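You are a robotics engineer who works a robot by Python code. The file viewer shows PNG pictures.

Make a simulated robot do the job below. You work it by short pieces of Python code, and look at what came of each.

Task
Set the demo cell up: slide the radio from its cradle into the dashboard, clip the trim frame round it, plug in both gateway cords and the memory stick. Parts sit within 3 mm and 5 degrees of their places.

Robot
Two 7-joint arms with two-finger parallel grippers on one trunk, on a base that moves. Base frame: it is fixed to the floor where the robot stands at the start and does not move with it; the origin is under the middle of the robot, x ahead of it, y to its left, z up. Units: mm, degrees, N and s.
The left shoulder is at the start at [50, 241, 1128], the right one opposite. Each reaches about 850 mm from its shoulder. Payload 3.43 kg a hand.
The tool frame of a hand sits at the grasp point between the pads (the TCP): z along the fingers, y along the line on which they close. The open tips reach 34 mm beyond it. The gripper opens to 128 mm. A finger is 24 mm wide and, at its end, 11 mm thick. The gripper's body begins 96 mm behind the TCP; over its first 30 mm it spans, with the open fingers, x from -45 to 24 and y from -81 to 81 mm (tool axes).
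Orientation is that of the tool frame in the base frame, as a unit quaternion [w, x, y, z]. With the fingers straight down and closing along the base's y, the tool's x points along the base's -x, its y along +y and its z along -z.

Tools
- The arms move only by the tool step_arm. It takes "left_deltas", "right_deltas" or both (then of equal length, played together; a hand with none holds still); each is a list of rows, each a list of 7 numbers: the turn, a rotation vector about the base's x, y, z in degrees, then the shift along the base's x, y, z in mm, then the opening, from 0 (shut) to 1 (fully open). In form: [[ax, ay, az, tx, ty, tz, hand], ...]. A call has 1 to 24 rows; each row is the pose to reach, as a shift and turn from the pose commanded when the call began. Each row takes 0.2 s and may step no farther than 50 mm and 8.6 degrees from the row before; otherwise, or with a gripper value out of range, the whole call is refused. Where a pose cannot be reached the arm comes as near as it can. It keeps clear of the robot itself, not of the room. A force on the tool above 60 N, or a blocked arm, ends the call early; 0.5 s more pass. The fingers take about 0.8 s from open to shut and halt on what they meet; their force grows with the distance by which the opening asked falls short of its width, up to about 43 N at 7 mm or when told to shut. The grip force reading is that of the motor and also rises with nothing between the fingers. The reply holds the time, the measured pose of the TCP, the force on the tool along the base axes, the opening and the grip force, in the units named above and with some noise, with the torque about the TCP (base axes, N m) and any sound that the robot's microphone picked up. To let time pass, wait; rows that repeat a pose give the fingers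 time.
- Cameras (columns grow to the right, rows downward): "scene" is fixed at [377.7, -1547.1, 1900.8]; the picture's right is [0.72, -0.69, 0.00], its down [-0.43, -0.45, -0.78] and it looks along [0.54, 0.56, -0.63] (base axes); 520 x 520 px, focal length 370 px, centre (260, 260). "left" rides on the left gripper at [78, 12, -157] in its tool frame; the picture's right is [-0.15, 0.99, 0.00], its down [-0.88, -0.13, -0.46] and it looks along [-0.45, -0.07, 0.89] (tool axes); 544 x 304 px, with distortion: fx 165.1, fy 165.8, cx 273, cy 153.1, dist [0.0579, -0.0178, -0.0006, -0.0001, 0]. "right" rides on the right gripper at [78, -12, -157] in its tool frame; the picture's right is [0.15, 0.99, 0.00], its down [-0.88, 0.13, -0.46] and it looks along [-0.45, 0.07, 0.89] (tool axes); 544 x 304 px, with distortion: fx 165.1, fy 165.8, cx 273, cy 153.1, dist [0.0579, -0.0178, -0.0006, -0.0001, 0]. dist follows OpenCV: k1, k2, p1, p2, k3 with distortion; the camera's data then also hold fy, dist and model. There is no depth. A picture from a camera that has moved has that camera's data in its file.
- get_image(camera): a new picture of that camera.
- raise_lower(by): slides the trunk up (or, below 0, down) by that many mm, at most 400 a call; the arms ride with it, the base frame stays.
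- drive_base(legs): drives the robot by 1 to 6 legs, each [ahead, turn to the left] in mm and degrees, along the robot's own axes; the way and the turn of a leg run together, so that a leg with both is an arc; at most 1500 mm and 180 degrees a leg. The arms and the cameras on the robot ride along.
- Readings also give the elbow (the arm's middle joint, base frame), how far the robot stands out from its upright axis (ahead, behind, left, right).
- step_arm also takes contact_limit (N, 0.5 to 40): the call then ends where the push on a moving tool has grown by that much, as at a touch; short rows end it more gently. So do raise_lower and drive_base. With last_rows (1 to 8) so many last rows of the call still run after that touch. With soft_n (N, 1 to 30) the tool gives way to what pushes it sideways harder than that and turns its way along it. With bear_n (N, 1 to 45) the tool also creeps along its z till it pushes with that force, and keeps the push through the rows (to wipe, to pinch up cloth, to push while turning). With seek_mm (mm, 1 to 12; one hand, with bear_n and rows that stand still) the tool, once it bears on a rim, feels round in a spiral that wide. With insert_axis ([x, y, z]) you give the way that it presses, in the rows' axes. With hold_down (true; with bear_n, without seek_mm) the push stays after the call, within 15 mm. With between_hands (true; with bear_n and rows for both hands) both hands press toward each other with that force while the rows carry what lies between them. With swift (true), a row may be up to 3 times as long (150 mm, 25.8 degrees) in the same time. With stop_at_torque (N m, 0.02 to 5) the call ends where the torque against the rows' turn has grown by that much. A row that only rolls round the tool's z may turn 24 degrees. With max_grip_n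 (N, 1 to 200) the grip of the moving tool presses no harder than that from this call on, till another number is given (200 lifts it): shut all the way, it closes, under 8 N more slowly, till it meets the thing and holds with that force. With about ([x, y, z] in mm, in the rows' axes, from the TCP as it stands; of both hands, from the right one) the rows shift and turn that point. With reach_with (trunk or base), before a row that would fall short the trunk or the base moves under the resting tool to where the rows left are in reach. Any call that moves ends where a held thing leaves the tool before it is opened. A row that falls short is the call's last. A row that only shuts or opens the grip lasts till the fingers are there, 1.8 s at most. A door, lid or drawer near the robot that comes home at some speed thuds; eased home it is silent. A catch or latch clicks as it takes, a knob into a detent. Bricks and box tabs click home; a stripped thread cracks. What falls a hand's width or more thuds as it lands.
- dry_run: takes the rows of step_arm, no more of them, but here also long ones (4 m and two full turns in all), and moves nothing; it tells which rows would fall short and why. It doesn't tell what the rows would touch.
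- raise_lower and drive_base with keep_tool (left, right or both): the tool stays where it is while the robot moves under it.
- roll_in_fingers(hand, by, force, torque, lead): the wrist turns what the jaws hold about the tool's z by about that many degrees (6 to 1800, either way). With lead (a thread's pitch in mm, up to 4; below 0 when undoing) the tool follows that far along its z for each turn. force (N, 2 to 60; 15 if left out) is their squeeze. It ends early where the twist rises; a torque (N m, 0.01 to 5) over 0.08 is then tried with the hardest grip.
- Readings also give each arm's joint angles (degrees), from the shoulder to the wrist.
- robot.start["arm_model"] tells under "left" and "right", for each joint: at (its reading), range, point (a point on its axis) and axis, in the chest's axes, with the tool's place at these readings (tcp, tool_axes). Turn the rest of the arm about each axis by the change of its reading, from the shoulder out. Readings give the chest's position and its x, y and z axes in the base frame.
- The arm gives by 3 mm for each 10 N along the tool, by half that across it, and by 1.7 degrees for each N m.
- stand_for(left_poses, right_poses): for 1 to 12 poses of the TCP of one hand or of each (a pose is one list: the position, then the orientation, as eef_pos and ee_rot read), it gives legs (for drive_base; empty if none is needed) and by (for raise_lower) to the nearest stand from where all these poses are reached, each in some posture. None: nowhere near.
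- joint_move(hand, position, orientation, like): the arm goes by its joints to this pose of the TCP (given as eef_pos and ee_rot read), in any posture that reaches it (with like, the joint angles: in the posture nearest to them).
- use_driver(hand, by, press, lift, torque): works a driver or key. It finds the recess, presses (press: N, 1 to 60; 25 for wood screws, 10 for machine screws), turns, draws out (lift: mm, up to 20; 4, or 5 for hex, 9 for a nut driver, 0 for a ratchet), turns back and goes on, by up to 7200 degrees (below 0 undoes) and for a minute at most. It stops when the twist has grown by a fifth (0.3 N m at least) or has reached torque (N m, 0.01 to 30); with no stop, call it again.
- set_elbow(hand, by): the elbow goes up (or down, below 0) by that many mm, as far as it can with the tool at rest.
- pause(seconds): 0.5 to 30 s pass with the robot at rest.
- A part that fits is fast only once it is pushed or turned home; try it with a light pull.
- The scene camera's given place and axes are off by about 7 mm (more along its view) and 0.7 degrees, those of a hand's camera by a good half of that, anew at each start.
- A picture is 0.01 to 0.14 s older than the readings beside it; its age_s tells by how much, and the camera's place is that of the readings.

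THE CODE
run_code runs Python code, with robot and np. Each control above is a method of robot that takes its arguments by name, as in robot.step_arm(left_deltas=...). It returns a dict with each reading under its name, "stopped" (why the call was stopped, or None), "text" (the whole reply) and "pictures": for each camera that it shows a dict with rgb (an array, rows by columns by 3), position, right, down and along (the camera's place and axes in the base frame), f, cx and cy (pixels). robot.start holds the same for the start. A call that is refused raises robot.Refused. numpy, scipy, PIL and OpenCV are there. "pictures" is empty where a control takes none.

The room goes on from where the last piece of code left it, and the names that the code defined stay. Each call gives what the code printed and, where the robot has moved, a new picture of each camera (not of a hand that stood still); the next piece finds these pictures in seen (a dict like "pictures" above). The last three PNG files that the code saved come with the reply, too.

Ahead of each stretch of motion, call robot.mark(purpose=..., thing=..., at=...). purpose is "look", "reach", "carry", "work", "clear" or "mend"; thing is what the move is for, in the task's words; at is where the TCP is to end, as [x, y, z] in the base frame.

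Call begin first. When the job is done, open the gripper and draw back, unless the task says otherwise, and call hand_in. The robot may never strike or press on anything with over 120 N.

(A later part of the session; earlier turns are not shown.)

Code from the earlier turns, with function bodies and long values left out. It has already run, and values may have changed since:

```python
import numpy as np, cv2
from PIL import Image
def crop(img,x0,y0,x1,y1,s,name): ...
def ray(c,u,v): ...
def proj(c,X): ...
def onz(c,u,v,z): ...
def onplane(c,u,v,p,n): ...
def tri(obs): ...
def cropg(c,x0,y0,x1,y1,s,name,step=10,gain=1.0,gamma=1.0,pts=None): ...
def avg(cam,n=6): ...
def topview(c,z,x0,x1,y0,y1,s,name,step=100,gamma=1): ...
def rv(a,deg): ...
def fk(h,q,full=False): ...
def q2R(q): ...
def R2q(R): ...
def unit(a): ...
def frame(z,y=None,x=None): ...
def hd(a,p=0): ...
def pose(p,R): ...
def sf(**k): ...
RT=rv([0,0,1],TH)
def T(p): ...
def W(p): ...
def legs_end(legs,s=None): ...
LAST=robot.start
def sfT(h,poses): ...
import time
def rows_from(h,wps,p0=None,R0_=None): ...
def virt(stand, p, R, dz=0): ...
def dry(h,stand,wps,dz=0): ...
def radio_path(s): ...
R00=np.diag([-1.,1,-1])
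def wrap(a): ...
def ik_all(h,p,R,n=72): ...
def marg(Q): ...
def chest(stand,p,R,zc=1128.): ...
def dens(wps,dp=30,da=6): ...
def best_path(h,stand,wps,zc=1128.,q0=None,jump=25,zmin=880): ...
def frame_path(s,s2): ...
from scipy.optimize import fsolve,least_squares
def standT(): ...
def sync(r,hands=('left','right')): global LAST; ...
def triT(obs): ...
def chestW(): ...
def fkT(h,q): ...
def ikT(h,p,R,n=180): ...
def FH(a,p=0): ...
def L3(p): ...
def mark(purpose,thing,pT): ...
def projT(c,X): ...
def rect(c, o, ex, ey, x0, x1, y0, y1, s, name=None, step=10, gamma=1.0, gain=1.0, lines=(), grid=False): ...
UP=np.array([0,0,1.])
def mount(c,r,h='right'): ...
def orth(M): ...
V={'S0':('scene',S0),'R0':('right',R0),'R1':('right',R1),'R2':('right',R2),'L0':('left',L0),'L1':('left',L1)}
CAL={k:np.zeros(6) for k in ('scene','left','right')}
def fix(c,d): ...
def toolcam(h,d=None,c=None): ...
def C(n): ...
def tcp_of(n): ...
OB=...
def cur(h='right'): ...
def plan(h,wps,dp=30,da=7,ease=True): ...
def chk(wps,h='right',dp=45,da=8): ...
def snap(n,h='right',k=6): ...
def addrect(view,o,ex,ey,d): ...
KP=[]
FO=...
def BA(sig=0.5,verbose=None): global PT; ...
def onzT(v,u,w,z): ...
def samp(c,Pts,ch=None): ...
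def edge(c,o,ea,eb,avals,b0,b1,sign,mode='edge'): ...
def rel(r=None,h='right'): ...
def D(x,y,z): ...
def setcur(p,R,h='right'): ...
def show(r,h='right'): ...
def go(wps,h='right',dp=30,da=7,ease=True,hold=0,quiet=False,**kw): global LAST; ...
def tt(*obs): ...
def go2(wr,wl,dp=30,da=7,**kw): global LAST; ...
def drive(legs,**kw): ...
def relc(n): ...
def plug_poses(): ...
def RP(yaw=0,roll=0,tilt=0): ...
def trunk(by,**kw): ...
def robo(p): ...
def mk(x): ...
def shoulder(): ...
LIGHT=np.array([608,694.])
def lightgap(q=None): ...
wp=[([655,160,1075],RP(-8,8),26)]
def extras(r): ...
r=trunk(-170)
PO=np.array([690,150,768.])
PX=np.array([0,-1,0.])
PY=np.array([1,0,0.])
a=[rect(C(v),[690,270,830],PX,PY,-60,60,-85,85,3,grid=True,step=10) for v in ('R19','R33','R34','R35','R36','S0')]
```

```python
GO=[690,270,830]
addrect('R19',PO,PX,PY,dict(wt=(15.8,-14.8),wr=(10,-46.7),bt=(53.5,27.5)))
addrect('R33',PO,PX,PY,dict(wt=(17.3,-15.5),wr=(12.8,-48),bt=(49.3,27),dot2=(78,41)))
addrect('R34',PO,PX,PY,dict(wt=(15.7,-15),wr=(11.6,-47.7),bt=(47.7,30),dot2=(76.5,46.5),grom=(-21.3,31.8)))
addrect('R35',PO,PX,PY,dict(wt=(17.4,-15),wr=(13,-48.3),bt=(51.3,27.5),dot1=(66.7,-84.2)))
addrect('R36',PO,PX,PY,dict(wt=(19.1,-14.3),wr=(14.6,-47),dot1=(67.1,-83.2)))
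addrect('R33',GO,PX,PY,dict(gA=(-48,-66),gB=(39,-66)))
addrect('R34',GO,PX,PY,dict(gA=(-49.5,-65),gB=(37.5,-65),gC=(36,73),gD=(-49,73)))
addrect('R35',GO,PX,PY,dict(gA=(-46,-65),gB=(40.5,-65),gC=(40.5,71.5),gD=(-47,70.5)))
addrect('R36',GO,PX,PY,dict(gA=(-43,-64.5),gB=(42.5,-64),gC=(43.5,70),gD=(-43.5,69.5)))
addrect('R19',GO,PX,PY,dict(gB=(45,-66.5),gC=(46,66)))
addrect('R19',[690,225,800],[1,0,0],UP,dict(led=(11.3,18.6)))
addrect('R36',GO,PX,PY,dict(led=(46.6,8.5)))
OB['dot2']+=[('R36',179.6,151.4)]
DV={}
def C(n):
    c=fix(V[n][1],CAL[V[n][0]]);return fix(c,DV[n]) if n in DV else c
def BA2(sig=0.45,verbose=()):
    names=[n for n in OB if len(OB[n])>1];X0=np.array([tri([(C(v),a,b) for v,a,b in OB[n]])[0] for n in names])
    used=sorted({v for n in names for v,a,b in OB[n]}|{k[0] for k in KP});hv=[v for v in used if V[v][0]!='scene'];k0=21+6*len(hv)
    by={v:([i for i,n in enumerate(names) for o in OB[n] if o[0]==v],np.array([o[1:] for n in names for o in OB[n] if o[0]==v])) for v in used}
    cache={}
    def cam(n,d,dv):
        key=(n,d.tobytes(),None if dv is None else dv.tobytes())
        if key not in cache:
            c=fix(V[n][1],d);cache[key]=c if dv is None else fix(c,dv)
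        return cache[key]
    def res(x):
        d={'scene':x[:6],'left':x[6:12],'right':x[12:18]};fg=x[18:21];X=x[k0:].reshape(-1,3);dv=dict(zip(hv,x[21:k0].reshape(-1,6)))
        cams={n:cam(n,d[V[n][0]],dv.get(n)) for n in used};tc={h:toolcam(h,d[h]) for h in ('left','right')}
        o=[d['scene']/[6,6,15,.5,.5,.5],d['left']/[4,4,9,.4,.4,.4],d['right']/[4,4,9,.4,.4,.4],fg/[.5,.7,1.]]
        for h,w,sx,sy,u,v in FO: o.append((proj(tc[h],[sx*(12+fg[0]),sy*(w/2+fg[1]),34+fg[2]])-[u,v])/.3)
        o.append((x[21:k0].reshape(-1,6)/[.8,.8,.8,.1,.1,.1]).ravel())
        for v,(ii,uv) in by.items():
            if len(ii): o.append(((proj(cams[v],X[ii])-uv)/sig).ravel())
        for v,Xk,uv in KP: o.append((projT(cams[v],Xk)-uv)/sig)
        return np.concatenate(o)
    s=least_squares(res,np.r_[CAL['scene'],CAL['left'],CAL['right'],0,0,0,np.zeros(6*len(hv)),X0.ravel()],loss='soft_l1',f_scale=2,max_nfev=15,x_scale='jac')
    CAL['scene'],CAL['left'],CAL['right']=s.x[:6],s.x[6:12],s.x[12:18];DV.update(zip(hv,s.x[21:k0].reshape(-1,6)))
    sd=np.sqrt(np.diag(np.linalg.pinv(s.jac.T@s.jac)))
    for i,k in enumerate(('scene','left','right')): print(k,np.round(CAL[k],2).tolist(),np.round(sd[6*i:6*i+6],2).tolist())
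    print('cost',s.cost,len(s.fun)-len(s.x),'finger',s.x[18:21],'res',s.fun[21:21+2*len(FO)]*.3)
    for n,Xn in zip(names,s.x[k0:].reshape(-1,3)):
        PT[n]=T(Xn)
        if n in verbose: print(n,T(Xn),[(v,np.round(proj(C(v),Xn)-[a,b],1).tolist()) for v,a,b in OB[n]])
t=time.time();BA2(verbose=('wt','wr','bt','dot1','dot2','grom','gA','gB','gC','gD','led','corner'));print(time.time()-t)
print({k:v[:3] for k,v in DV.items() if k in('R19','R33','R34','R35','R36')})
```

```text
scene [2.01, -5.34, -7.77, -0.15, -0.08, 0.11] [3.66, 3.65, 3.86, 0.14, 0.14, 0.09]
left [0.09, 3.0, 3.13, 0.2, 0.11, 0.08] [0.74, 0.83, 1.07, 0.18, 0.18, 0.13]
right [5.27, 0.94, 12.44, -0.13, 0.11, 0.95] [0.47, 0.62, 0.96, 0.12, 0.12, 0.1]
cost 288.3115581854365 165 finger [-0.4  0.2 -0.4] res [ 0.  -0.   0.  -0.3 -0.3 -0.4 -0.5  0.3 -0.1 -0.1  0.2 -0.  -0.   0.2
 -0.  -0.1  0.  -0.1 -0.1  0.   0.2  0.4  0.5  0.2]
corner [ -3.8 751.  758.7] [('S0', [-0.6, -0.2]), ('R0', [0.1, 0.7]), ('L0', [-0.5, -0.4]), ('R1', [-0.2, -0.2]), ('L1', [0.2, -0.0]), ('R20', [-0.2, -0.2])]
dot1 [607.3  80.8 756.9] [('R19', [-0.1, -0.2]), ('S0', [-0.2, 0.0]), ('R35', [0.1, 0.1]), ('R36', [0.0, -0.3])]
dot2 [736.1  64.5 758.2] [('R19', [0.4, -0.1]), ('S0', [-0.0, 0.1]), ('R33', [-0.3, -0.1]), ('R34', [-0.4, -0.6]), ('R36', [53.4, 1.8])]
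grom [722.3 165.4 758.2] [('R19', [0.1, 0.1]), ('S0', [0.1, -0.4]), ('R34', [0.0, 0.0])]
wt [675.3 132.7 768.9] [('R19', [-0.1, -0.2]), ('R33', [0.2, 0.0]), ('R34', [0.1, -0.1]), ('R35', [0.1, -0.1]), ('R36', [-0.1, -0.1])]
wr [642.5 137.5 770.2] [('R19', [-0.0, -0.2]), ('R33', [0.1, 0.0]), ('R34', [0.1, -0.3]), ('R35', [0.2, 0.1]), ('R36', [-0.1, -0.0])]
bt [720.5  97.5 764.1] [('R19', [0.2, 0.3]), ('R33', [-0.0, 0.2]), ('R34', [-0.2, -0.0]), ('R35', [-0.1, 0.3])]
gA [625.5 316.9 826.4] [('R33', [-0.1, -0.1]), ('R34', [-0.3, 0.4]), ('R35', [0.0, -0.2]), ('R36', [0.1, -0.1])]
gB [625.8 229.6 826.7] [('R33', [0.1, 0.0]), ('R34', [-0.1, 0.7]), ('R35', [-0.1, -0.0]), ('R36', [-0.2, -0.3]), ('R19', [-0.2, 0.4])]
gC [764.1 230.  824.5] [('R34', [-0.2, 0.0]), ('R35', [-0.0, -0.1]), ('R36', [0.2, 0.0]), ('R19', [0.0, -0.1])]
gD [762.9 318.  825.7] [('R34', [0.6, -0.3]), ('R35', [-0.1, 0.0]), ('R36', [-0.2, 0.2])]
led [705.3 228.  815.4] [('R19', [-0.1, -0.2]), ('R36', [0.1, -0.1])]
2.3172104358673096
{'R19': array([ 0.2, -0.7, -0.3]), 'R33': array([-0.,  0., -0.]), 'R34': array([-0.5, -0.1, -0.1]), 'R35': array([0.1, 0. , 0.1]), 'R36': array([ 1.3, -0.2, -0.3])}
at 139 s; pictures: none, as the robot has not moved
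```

```python
OB['dot2']=[o for o in OB['dot2'] if o[0]!='R36'];BA2(verbose=('wt','wr','bt','gB','gC','led'))
ZT=758.5
aw=-8.3;tipw=PT['wt']-29.5*hd(aw);tipw[2]=ZT+3.5;Rw=RP(aw,9.5)
gw=tipw-34*Rw[:,2]
mark('reach','gateway network cord',gw)
wp=[(gw+[0,0,24],Rw,22)]
chk(wp+[(gw-[0,0,4],Rw)])
r=go(wp,dp=20,hold=1,max_grip_n=200);print('light gap',lightgap())
snap('R37',k=8)
def tipof(n): p,R=tcp_of(n);return p+33.6*R[:,2]
def foot(n,w,o,e1,e2):
    p,R=tcp_of(n);L=[]
    for s in (1,-1):
        q=[p+R@[x,s*y,33.6] for x,y in ((-12,w/2),(12,w/2),(12,w/2+11),(-12,w/2+11),(-12,w/2))];L.append([((a-o)@e1,(a-o)@e2) for a in q])
    return L
o=np.r_[tipw[:2],770];print(tipof('R37')-tipw)
rect(C('R37'),o,hd(aw-90),hd(aw),-45,45,-35,55,11,'a.png',step=5,gamma=1.5,lines=foot('R37',r['right_width'],o,hd(aw-90),hd(aw)))
```

```text
scene [2.05, -5.14, -7.85, -0.14, -0.09, 0.1] [3.66, 3.63, 3.85, 0.14, 0.14, 0.09]
left [0.08, 3.01, 3.17, 0.2, 0.11, 0.08] [0.74, 0.83, 1.06, 0.18, 0.18, 0.13]
right [5.24, 0.95, 12.48, -0.13, 0.12, 0.94] [0.47, 0.62, 0.95, 0.12, 0.12, 0.1]
cost 46.86699521048848 163 finger [-0.4  0.2 -0.4] res [ 0.  -0.   0.  -0.3 -0.3 -0.4 -0.5  0.3 -0.1 -0.1  0.2 -0.  -0.   0.2
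 -0.  -0.1  0.  -0.1 -0.1  0.   0.2  0.4  0.5  0.2]
wt [675.4 132.6 768.5] [('R19', [-0.0, -0.3]), ('R33', [0.1, -0.0]), ('R34', [0.0, -0.2]), ('R35', [0.1, -0.1]), ('R36', [0.1, 0.1])]
wr [642.5 137.4 769.9] [('R19', [0.1, -0.2]), ('R33', [0.0, -0.0]), ('R34', [0.0, -0.4]), ('R35', [0.2, 0.2]), ('R36', [0.1, 0.2])]
bt [720.8  97.5 763.7] [('R19', [0.2, 0.3]), ('R33', [-0.0, 0.2]), ('R34', [-0.2, -0.0]), ('R35', [-0.0, 0.4])]
gB [625.8 229.5 826.3] [('R33', [-0.0, -0.0]), ('R34', [-0.1, 0.6]), ('R35', [-0.1, -0.0]), ('R36', [-0.1, -0.2]), ('R19', [-0.1, 0.4])]
gC [764.3 229.9 824.1] [('R34', [-0.3, -0.0]), ('R35', [-0.0, -0.1]), ('R36', [0.4, 0.1]), ('R19', [0.1, -0.2])]
led [705.1 227.7 815.5] [('R19', [-0.1, -0.2]), ('R36', [0.1, -0.1])]
every row is in reach
t 140.3 | T pos [647.  142.1 819.3] z [-0.024, -0.157, -0.987] y [0.136, 0.978, -0.159] 
  F(T) [ 0.1 -0.2 -0.1] M(T) [-0.01, -0.0, 0.0] w 21.8 gf 0.0 q [73.0, 107.8, -97.4, 28.2, 111.3, -74.7, -78.8] elbow [ 658.9  480.1 1079.2] chest z 1057.7
light gap 40
R37 cam-implied TCP [646.5 142.1 819.2] off [-0.6  0.  -0.1] rot [-0.09, 0.03, -0.06]
[-0.6 -0.1 24. ]
at 140 s; pictures: scene, right, a.png
```

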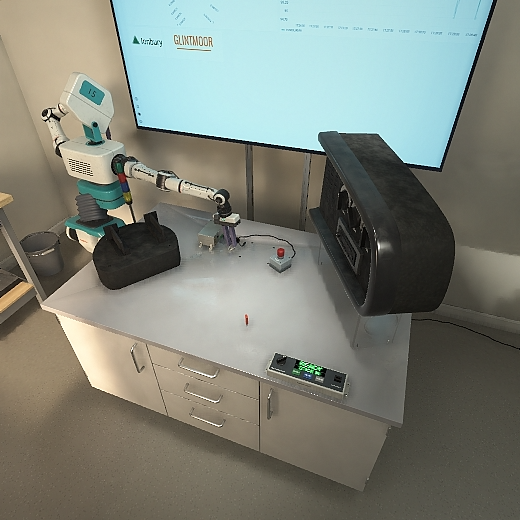

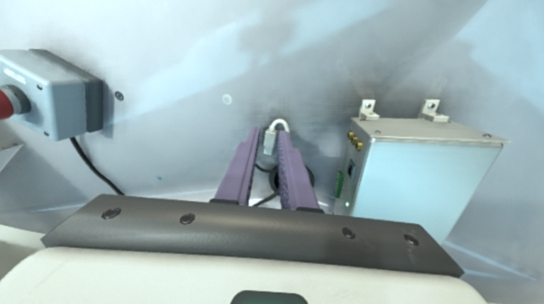

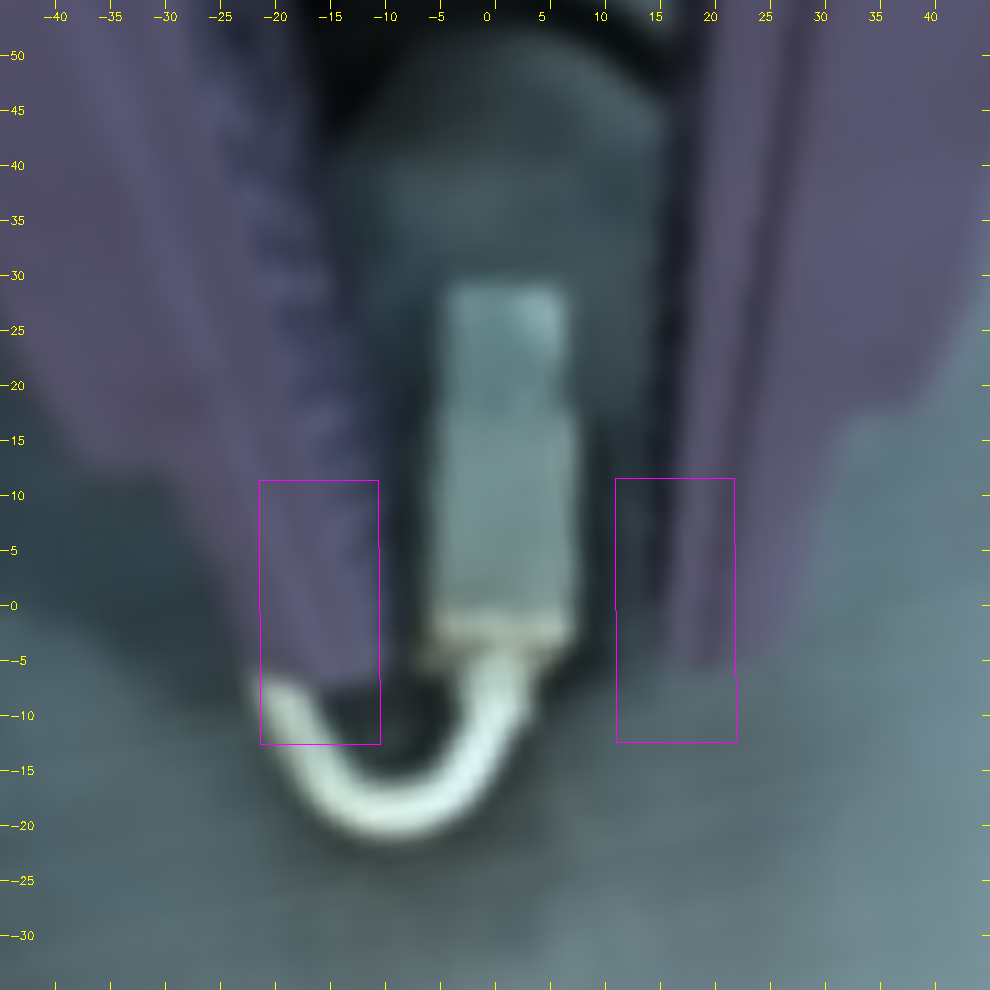

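```python
gw2=gw+1.0*hd(aw-90)+1.5*hd(aw)
r=go([(gw2+[0,0,14],None),(gw2-[0,0,6],None)],dp=2.5,ease=False,contact_limit=3.5);print('light gap',lightgap())
snap('R38',k=8);print(tipof('R38')-tipw,cur()[0])
rect(C('R38'),o,hd(aw-90),hd(aw),-45,45,-35,55,11,'a.png',step=5,gamma=1.2,lines=foot('R38',r['right_width'],o,hd(aw-90),hd(aw)))
a=[rect(C(v),[690,229.5,800],[1,0,0],UP,-75,80,-45,40,7,step=5,gamma=.8) for v in ('R19','R38')]
Image.fromarray(np.vstack(a)).save('b.png')
```

```text
STOP stopped in row 10 (right hand): the force on the tool changed by as much as was asked; the commanded pose now lies on the row's line, as far along as the tool got
t 142.8 | T pos [648.2 140.9 802.4] z [-0.025, -0.159, -0.987] y [0.138, 0.977, -0.161] 
  F(T) [-0.4 -0.4  2.1] M(T) [0.04, 0.01, -0.02] w 21.7 gf 0.0 q [77.3, 107.0, -103.0, 27.8, 112.3, -72.8, -78.9] elbow [ 658.8  477.8 1069.1] chest z 1057.7
light gap 41
R38 cam-implied TCP [647.5 141.  801.9] off [-0.8  0.1 -0.5] rot [-0.04, -0.14, -0.22]
[ 0.5 -1.3  6.8] [648.3 141.2 802.4]
at 143 s; pictures: scene, right, a.png, b.png
```

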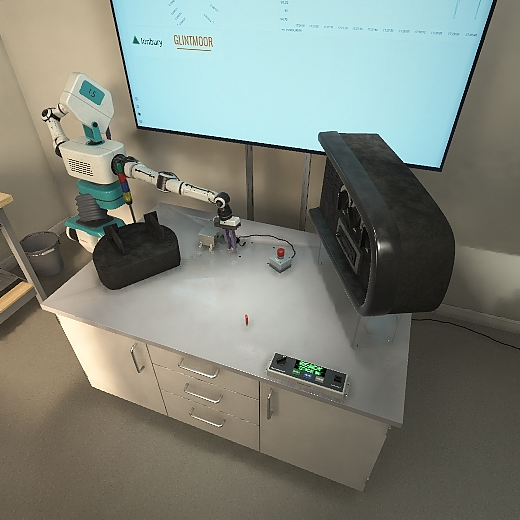

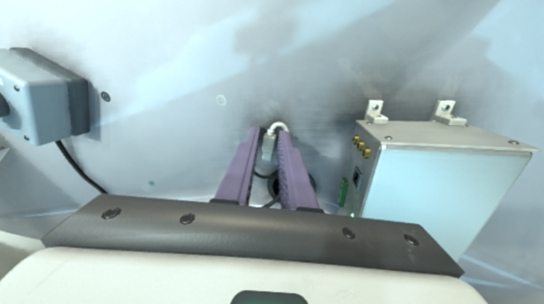

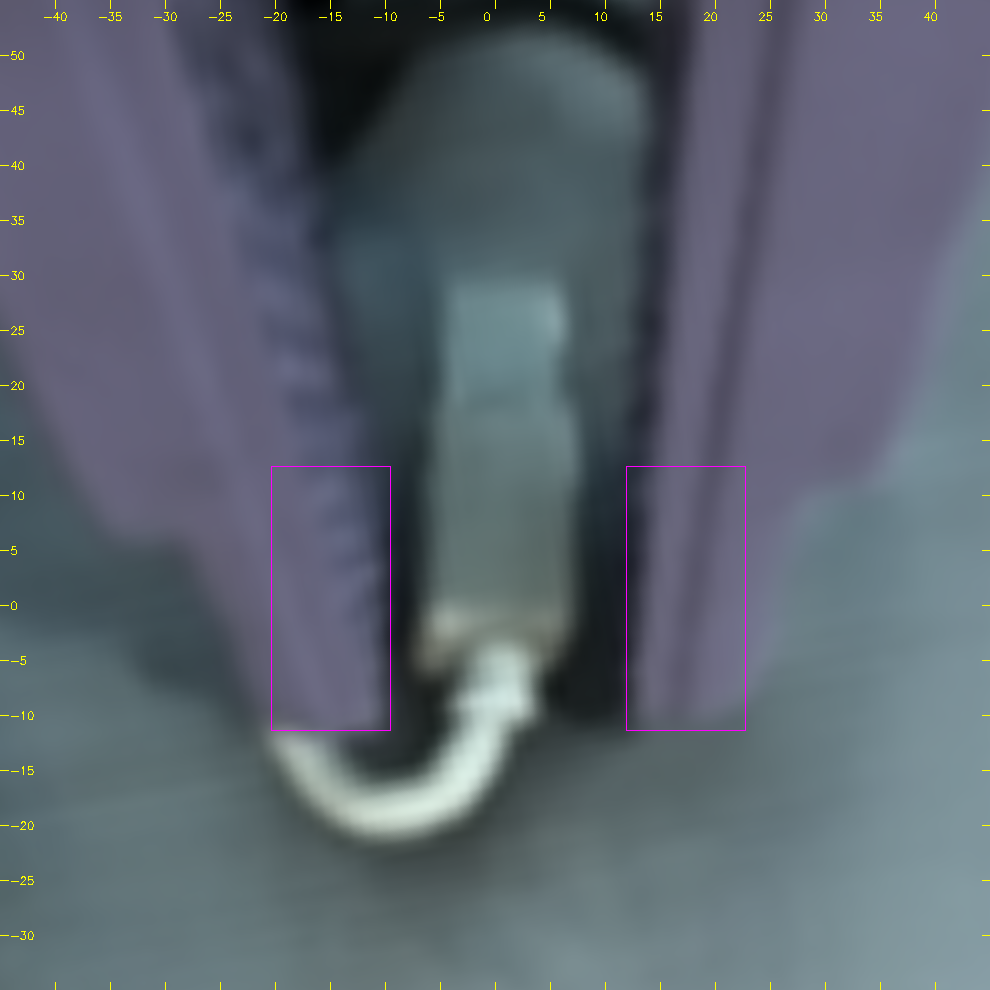

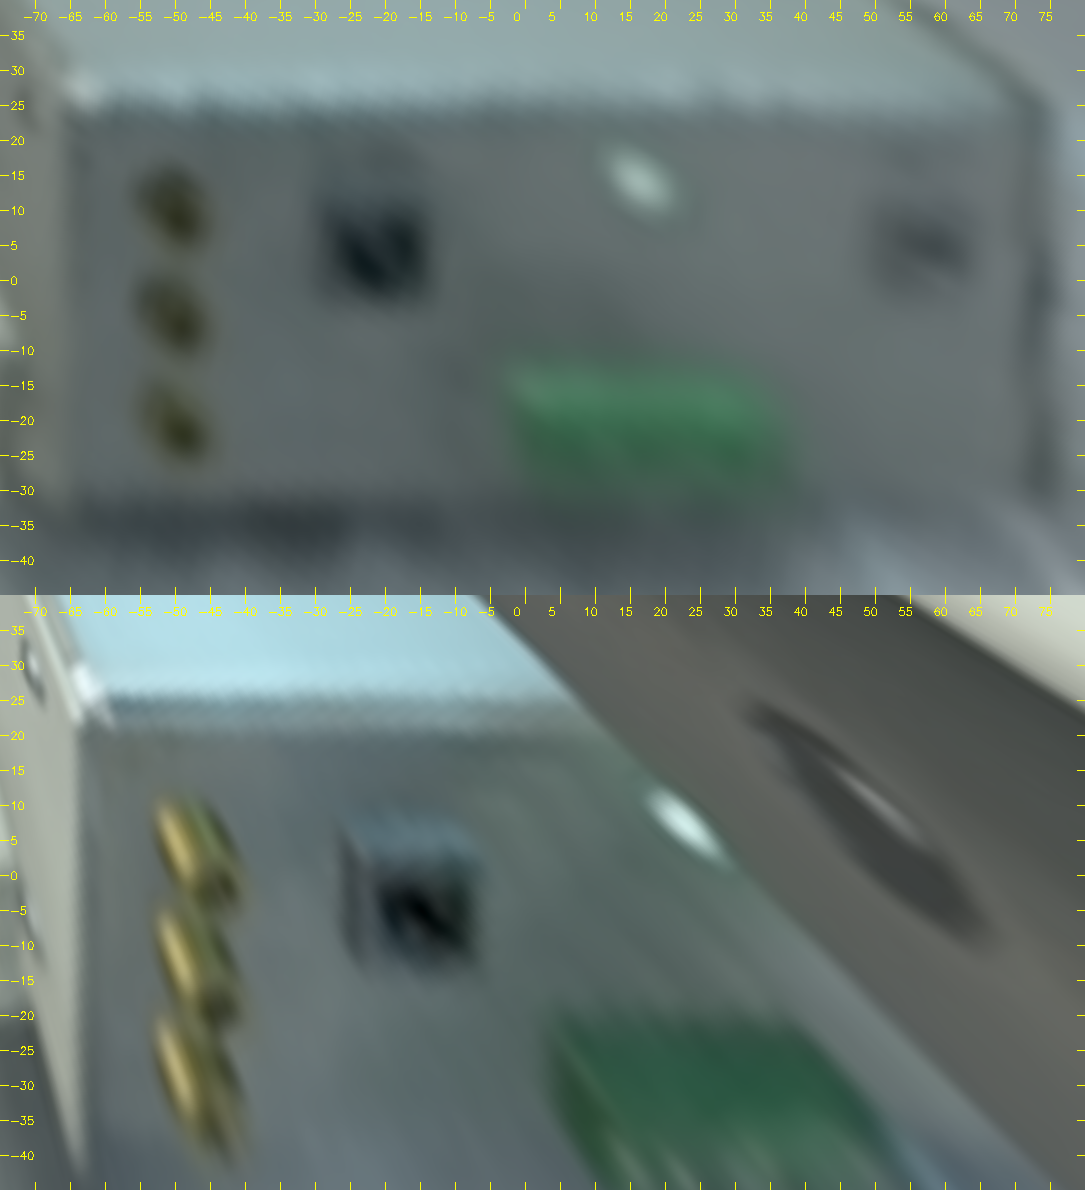

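```python
gw3=gw2+1.6*hd(aw-90)+2.3*hd(aw)
r=go([(gw3+[0,0,8.5],None,16.5)],dp=1.2,ease=False,hold=1,quiet=True);print(r['right_width'])
r=go([(gw3-[0,0,6],None)],dp=1.5,ease=False,contact_limit=4);print('light gap',lightgap())
snap('R39',k=8);print(tipof('R39')-tipw,cur()[0])
rect(C('R39'),o,hd(aw-90),hd(aw),-45,45,-35,55,11,'a.png',step=5,gamma=1.0,lines=foot('R39',r['right_width'],o,hd(aw-90),hd(aw)))
```

```text
16.7
  STOP stopped in row 3 (right hand): the force on the tool changed by as much as was asked; the commanded pose now lies on the row's line, as far along as the tool got
t 145.0 | T pos [648.9 139.3 802.2] z [-0.025, -0.159, -0.987] y [0.138, 0.977, -0.161] 
  F(T) [-0.1  0.6  1. ] M(T) [0.01, 0.02, -0.01] w 16.7 gf 0.1 q [78.2, 105.8, -103.9, 25.6, 112.6, -73.2, -79.8] elbow [ 665.7  473.4 1067. ] chest z 1057.7
light gap 43
R39 cam-implied TCP [649.2 139.7 802.3] off [0.3 0.4 0.1] rot [-0.0, -0.12, -0.01]
[ 2.2 -2.6  7.1] [650.4 139.3 802.2]
at 145 s; pictures: scene, right, a.png
```

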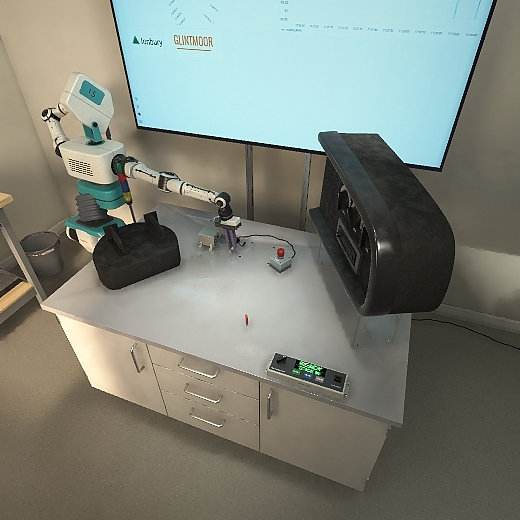

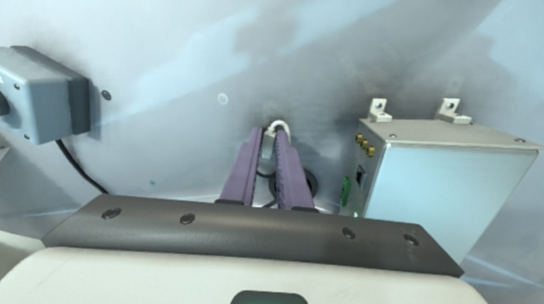

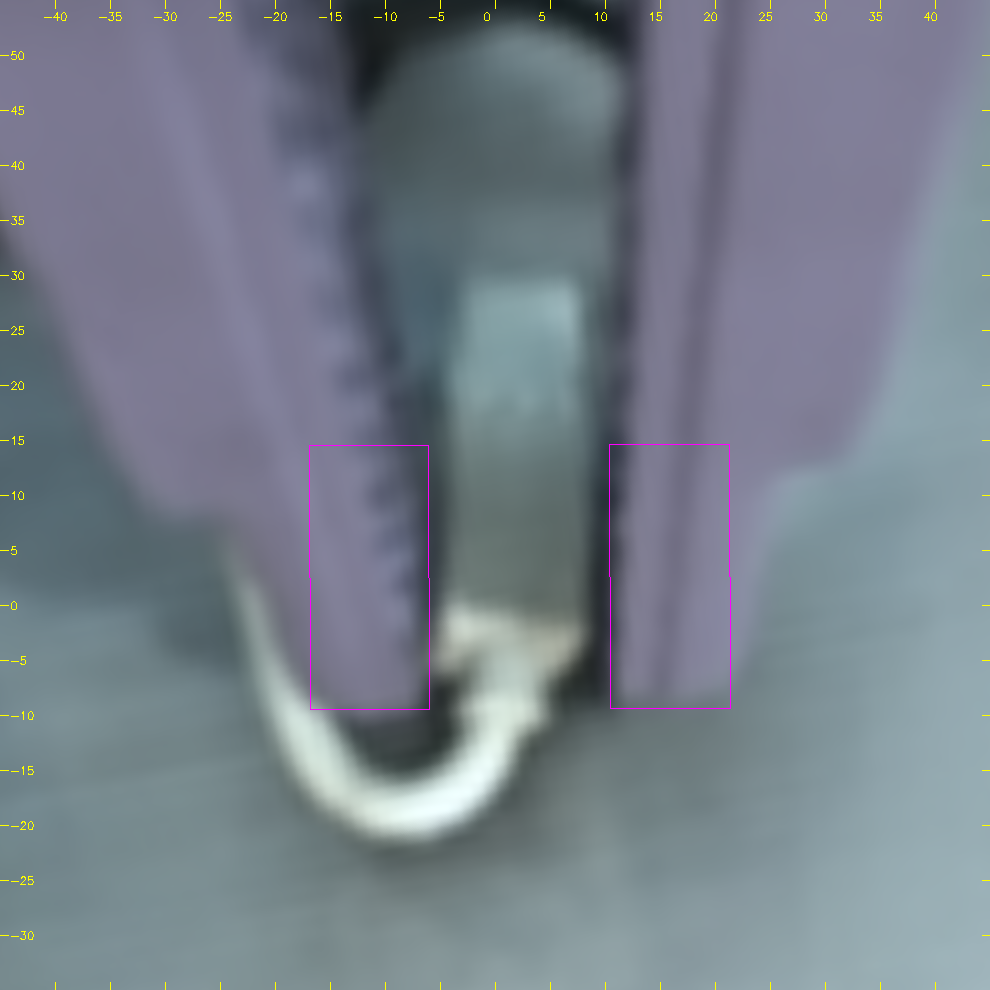

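```python
gw4=gw3+2.3*hd(aw-90)+1.5*hd(aw)
r=go([(gw4+[0,0,8],None)],dp=1.5,ease=False,quiet=True)
r=go([(gw4-[0,0,6],None)],dp=1.5,ease=False,contact_limit=7);print('light gap',lightgap())
snap('R40',k=8);print(tipof('R40')-tipw,cur()[0])
rect(C('R40'),o,hd(aw-90),hd(aw),-45,45,-35,55,11,'a.png',step=5,gamma=1.0,lines=foot('R40',r['right_width'],o,hd(aw-90),hd(aw)))
```

```text
STOP stopped in row 5 (right hand): the force on the tool changed by as much as was asked; the commanded pose now lies on the row's line, as far along as the tool got
t 147.4 | T pos [652.  137.8 800.9] z [-0.026, -0.161, -0.987] y [0.142, 0.976, -0.163] 
  F(T) [-0.3 -0.8  3.2] M(T) [-0.02, 0.05, 0.0] w 16.6 gf 0.0 q [79.2, 104.6, -104.9, 23.5, 112.8, -73.6, -80.6] elbow [ 670.6  474.  1062.3] chest z 1057.7
light gap 46
R40 cam-implied TCP [651.4 137.8 801.8] off [-0.5 -0.1  0.9] rot [0.01, -0.17, 0.1]
[ 4.5 -4.5  6.6] [651.5 136.8 800.9]
at 147 s; pictures: scene, a.png
```

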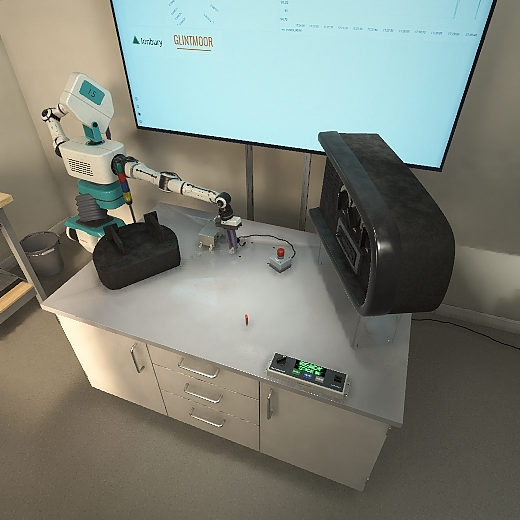

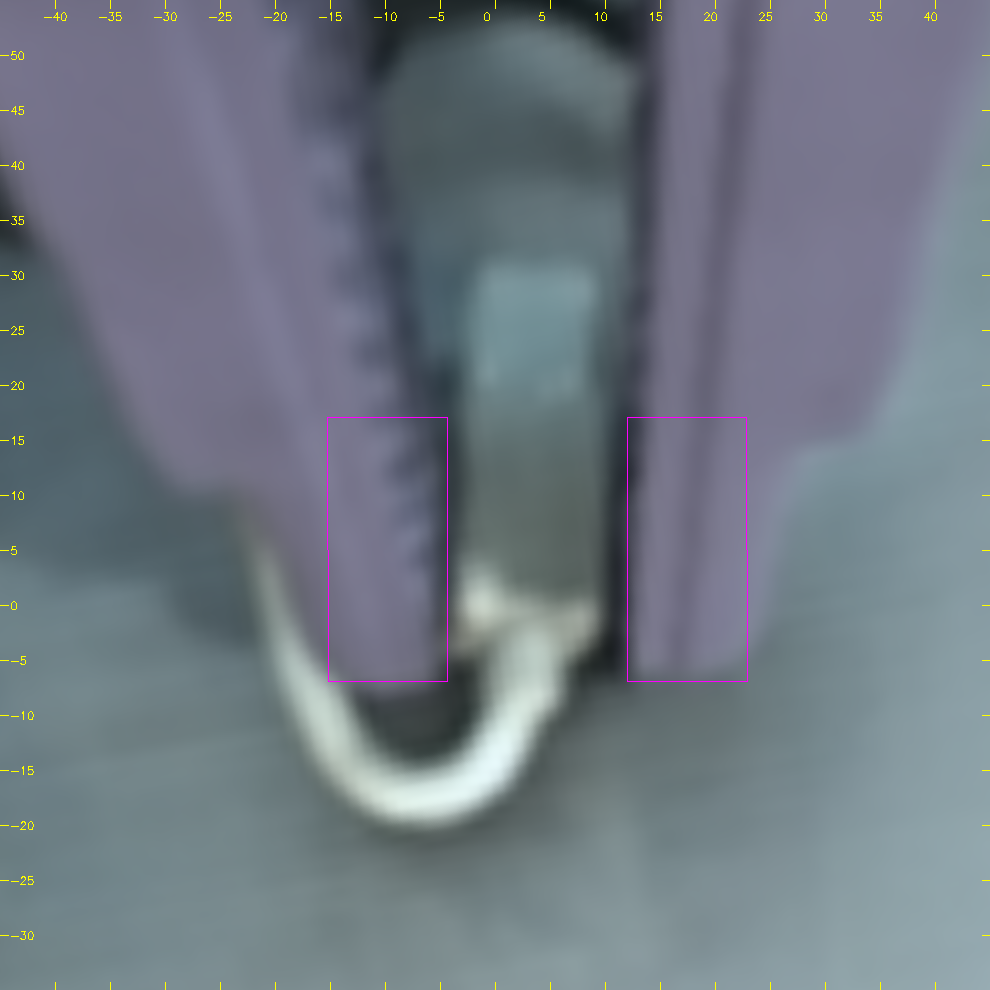

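```python
a=[rect(C(v),np.r_[o[:2],763],hd(aw-90),hd(aw),-45,75,-45,45,4.5,step=10,grid=True) for v in ('R37','R38','R39','R40')]
Image.fromarray(np.vstack([np.hstack(a[:2]),np.hstack(a[2:])])).save('a.png')
snap('S40','scene',8)
cropg(C('S40'),215,222,255,260,24,'b.png',step=5,pts=projT(C('S40'),[tipof('R40')]))
cropg(C('R40'),245,110,300,170,16,'c.png',step=5)
```

```text
at 147 s; pictures: a.png, b.png, c.png
```

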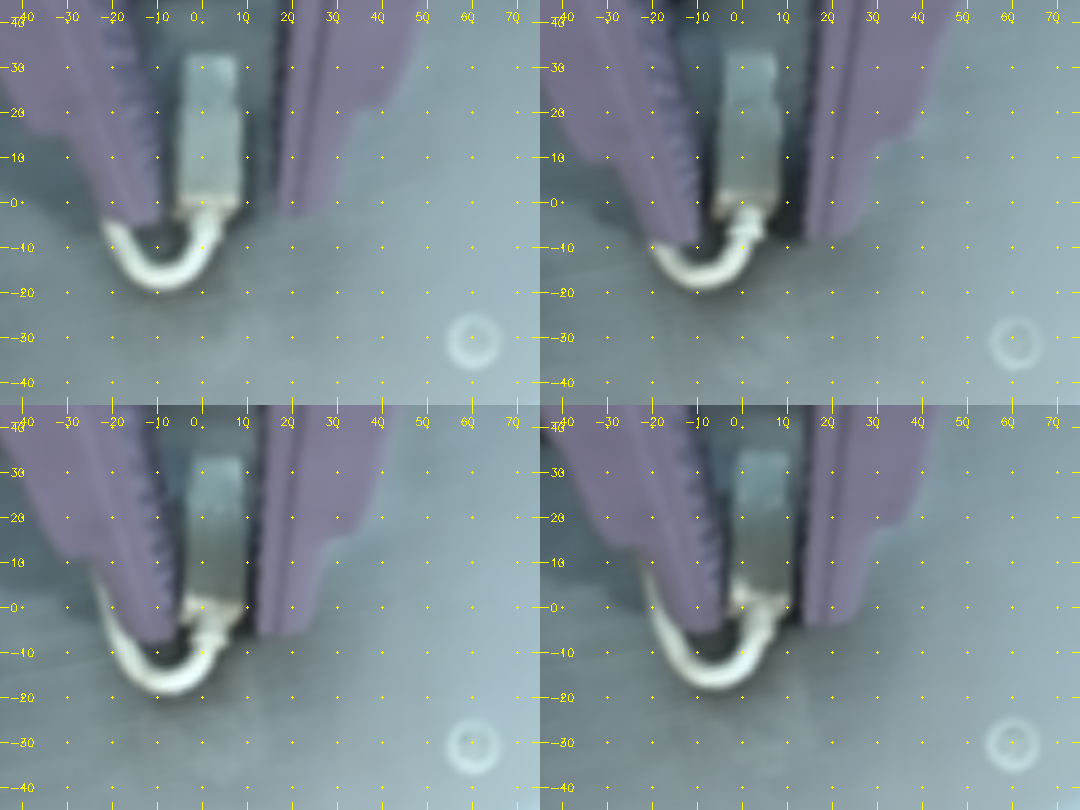

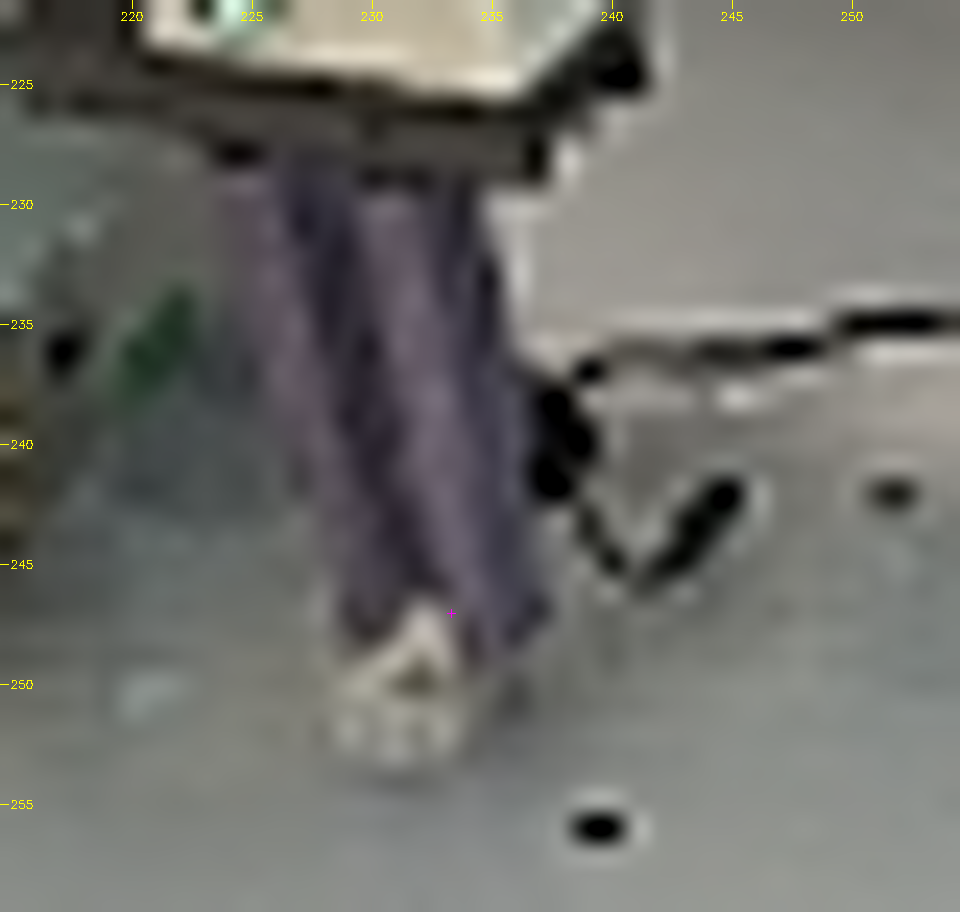

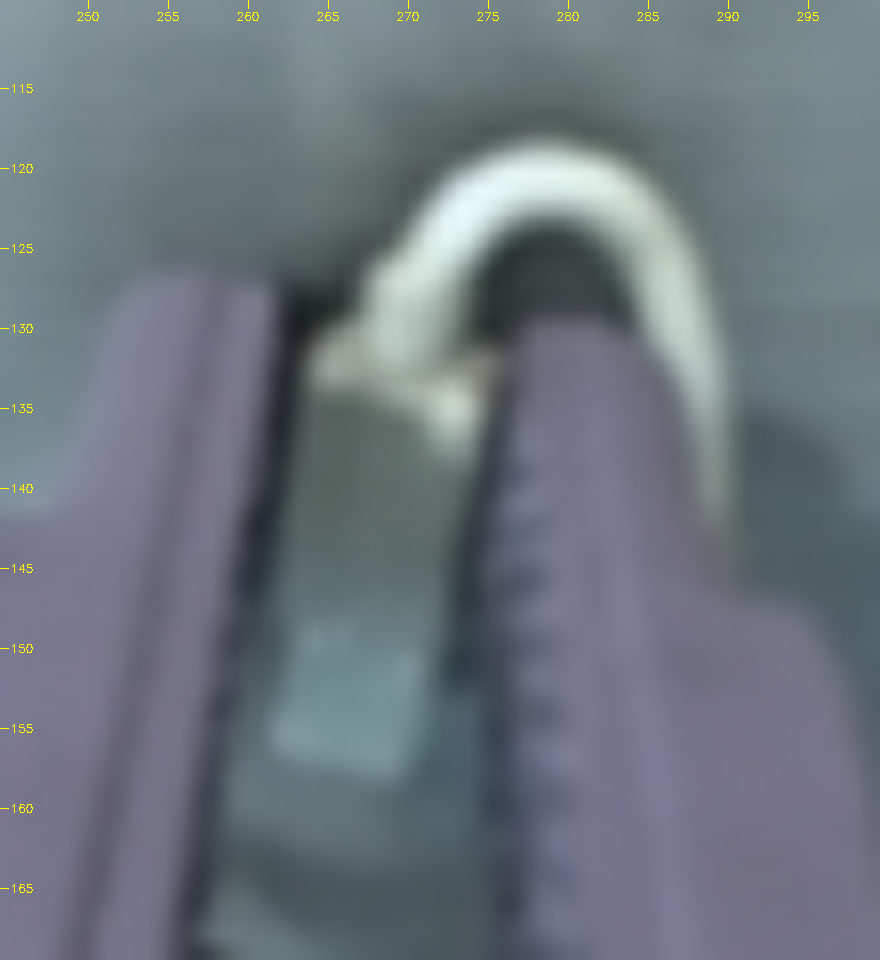

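```python
p=cur()[0]-0.8*hd(aw-90)-[0,0,.5]
r=go([(p,None,0)],hold=2,max_grip_n=25)
snap('R41',k=6)
if r['right_width']>9:
    mark('carry','gateway network cord',[668,205,842])
    r=go([(p+[0,6,22],None,0)],dp=8,hold=1);print('light gap',lightgap())
    snap('R42',k=8)
    a=[]
    for v in ('R41','R42'):
        p,R=tcp_of(v);a.append(rect(C(v),p+31*R[:,2],-R[:,1],-R[:,0],-30,30,-35,50,9,step=5,gamma=.9))
    Image.fromarray(np.hstack(a)).save('a.png')
```

```text
t 148.5 | T pos [651.9 138.2 800.8] z [-0.021, -0.158, -0.987] y [0.14, 0.977, -0.16] 
  F(T) [0.2 0.7 5.2] M(T) [0.01, -0.06, 0.0] w 13.1 gf 22.4 q [79.4, 104.7, -104.9, 23.7, 112.8, -73.4, -80.5] elbow [ 667.3  475.1 1064.5] chest z 1057.7
R41 cam-implied TCP [650.9 137.7 801.1] off [-1.  -0.5  0.3] rot [-0.21, 0.01, -0.09]
t 149.6 | T pos [650.8 143.4 820.9] z [-0.023, -0.158, -0.987] y [0.14, 0.977, -0.159] 
  F(T) [0.1 0.  0. ] M(T) [0.04, -0.04, -0.02] w 13.1 gf 22.7 q [72.7, 108.9, -95.7, 31.0, 109.8, -74.6, -76.9] elbow [ 650.8  480.2 1078.9] chest z 1057.7
light gap 37
R42 cam-implied TCP [652.9 143.  821.9] off [ 2.1 -0.4  1. ] rot [-0.08, -0.07, -0.09]
at 150 s; pictures: scene, right, a.png
```

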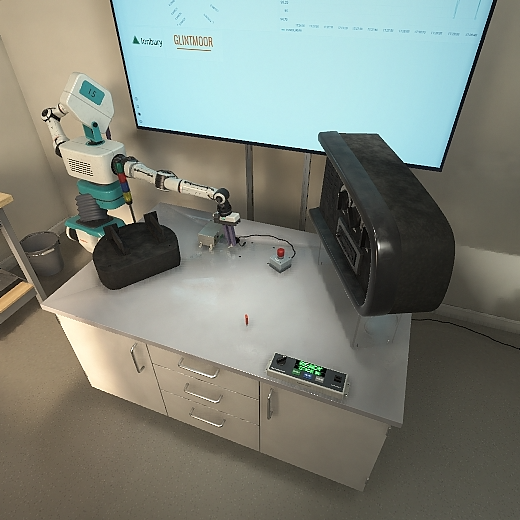

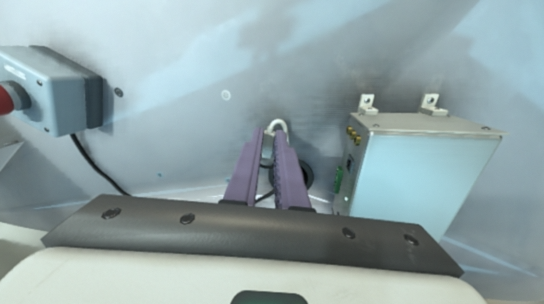

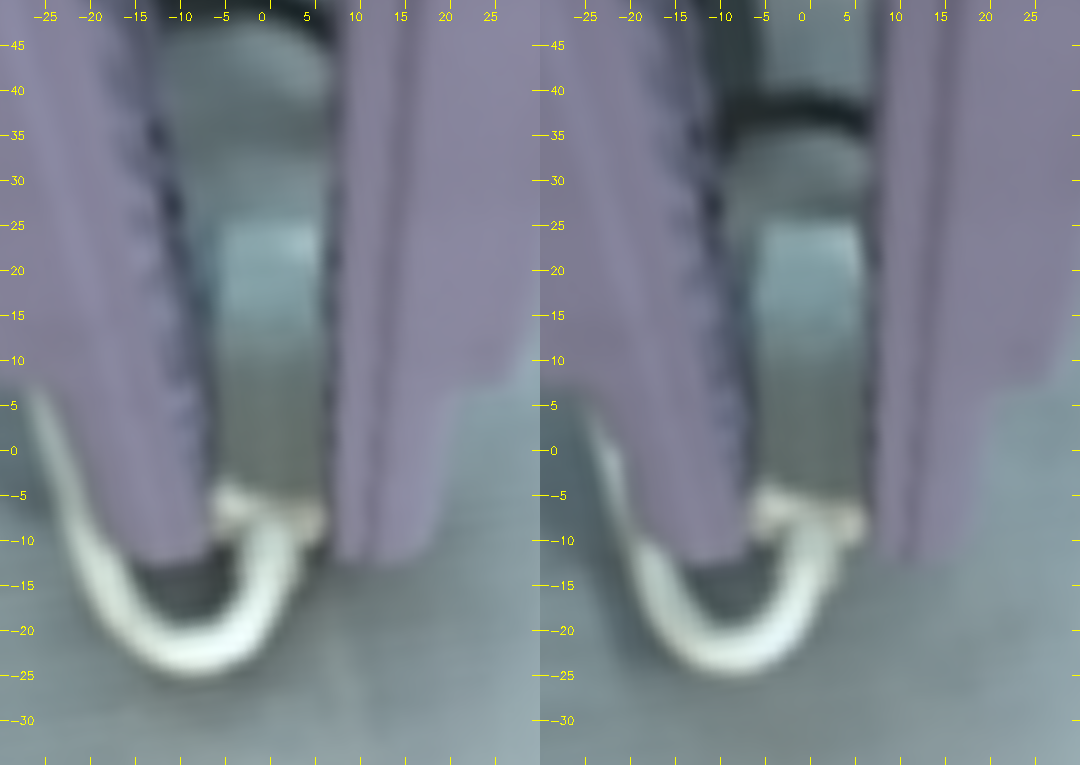

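```python
def RL(yaw,lean): return rv([1,0,0],-lean)@rv([0,0,1],yaw)@R00
SK=np.array([665,223.5,808.]);TW=np.array([-25.5,0,36.3])
wp=[([656,156,835],RL(25,6.5)),([662,171,842],RL(60,3.2)),(SK-[0,12,0]-RL(90,0)@TW,RL(90,0))]
chk(wp+[(SK+[0,13,0]-RL(90,0)@TW,None)])
r=go(wp,dp=15,da=7,hold=1);print('light gap',lightgap())
snap('R43',k=10);snap('S43','scene')
p,R=tcp_of('R43');print('tip',p+R@TW)
a=rect(C('R43'),p+31*R[:,2],-R[:,1],-R[:,0],-40,40,-40,60,8,step=5,gamma=.9)
Image.fromarray(a).save('a.png')
a=[rect(C(v),SK,[1,0,0],UP,-50,105,-35,28,7,step=5,gamma=.8) for v in ('R19','R43')]
Image.fromarray(np.vstack(a)).save('b.png')
cropg(C('S43'),205,215,255,260,20,'c.png',step=5)
```

```text
every row is in reach
t 153.3 | T pos [665.1 184.4 844.4] z [-0.002, -0.001, -1.0] y [-1.0, 0.002, 0.002] 
  F(T) [ 0.9 -1.  -1.5] M(T) [-0.05, -0.05, -0.01] w 12.6 gf 22.4 q [70.9, 111.3, -86.6, 35.7, 105.7, -87.1, -171.8] elbow [ 638.6  487.1 1091.7] chest z 1057.5
light gap 34
R43 cam-implied TCP [664.3 185.4 844.1] off [-0.8  1.  -0.3] rot [0.05, -0.02, 0.01]
tip [664.3 210.9 807.8]
at 153 s; pictures: scene, right, a.png, b.png, c.png
```

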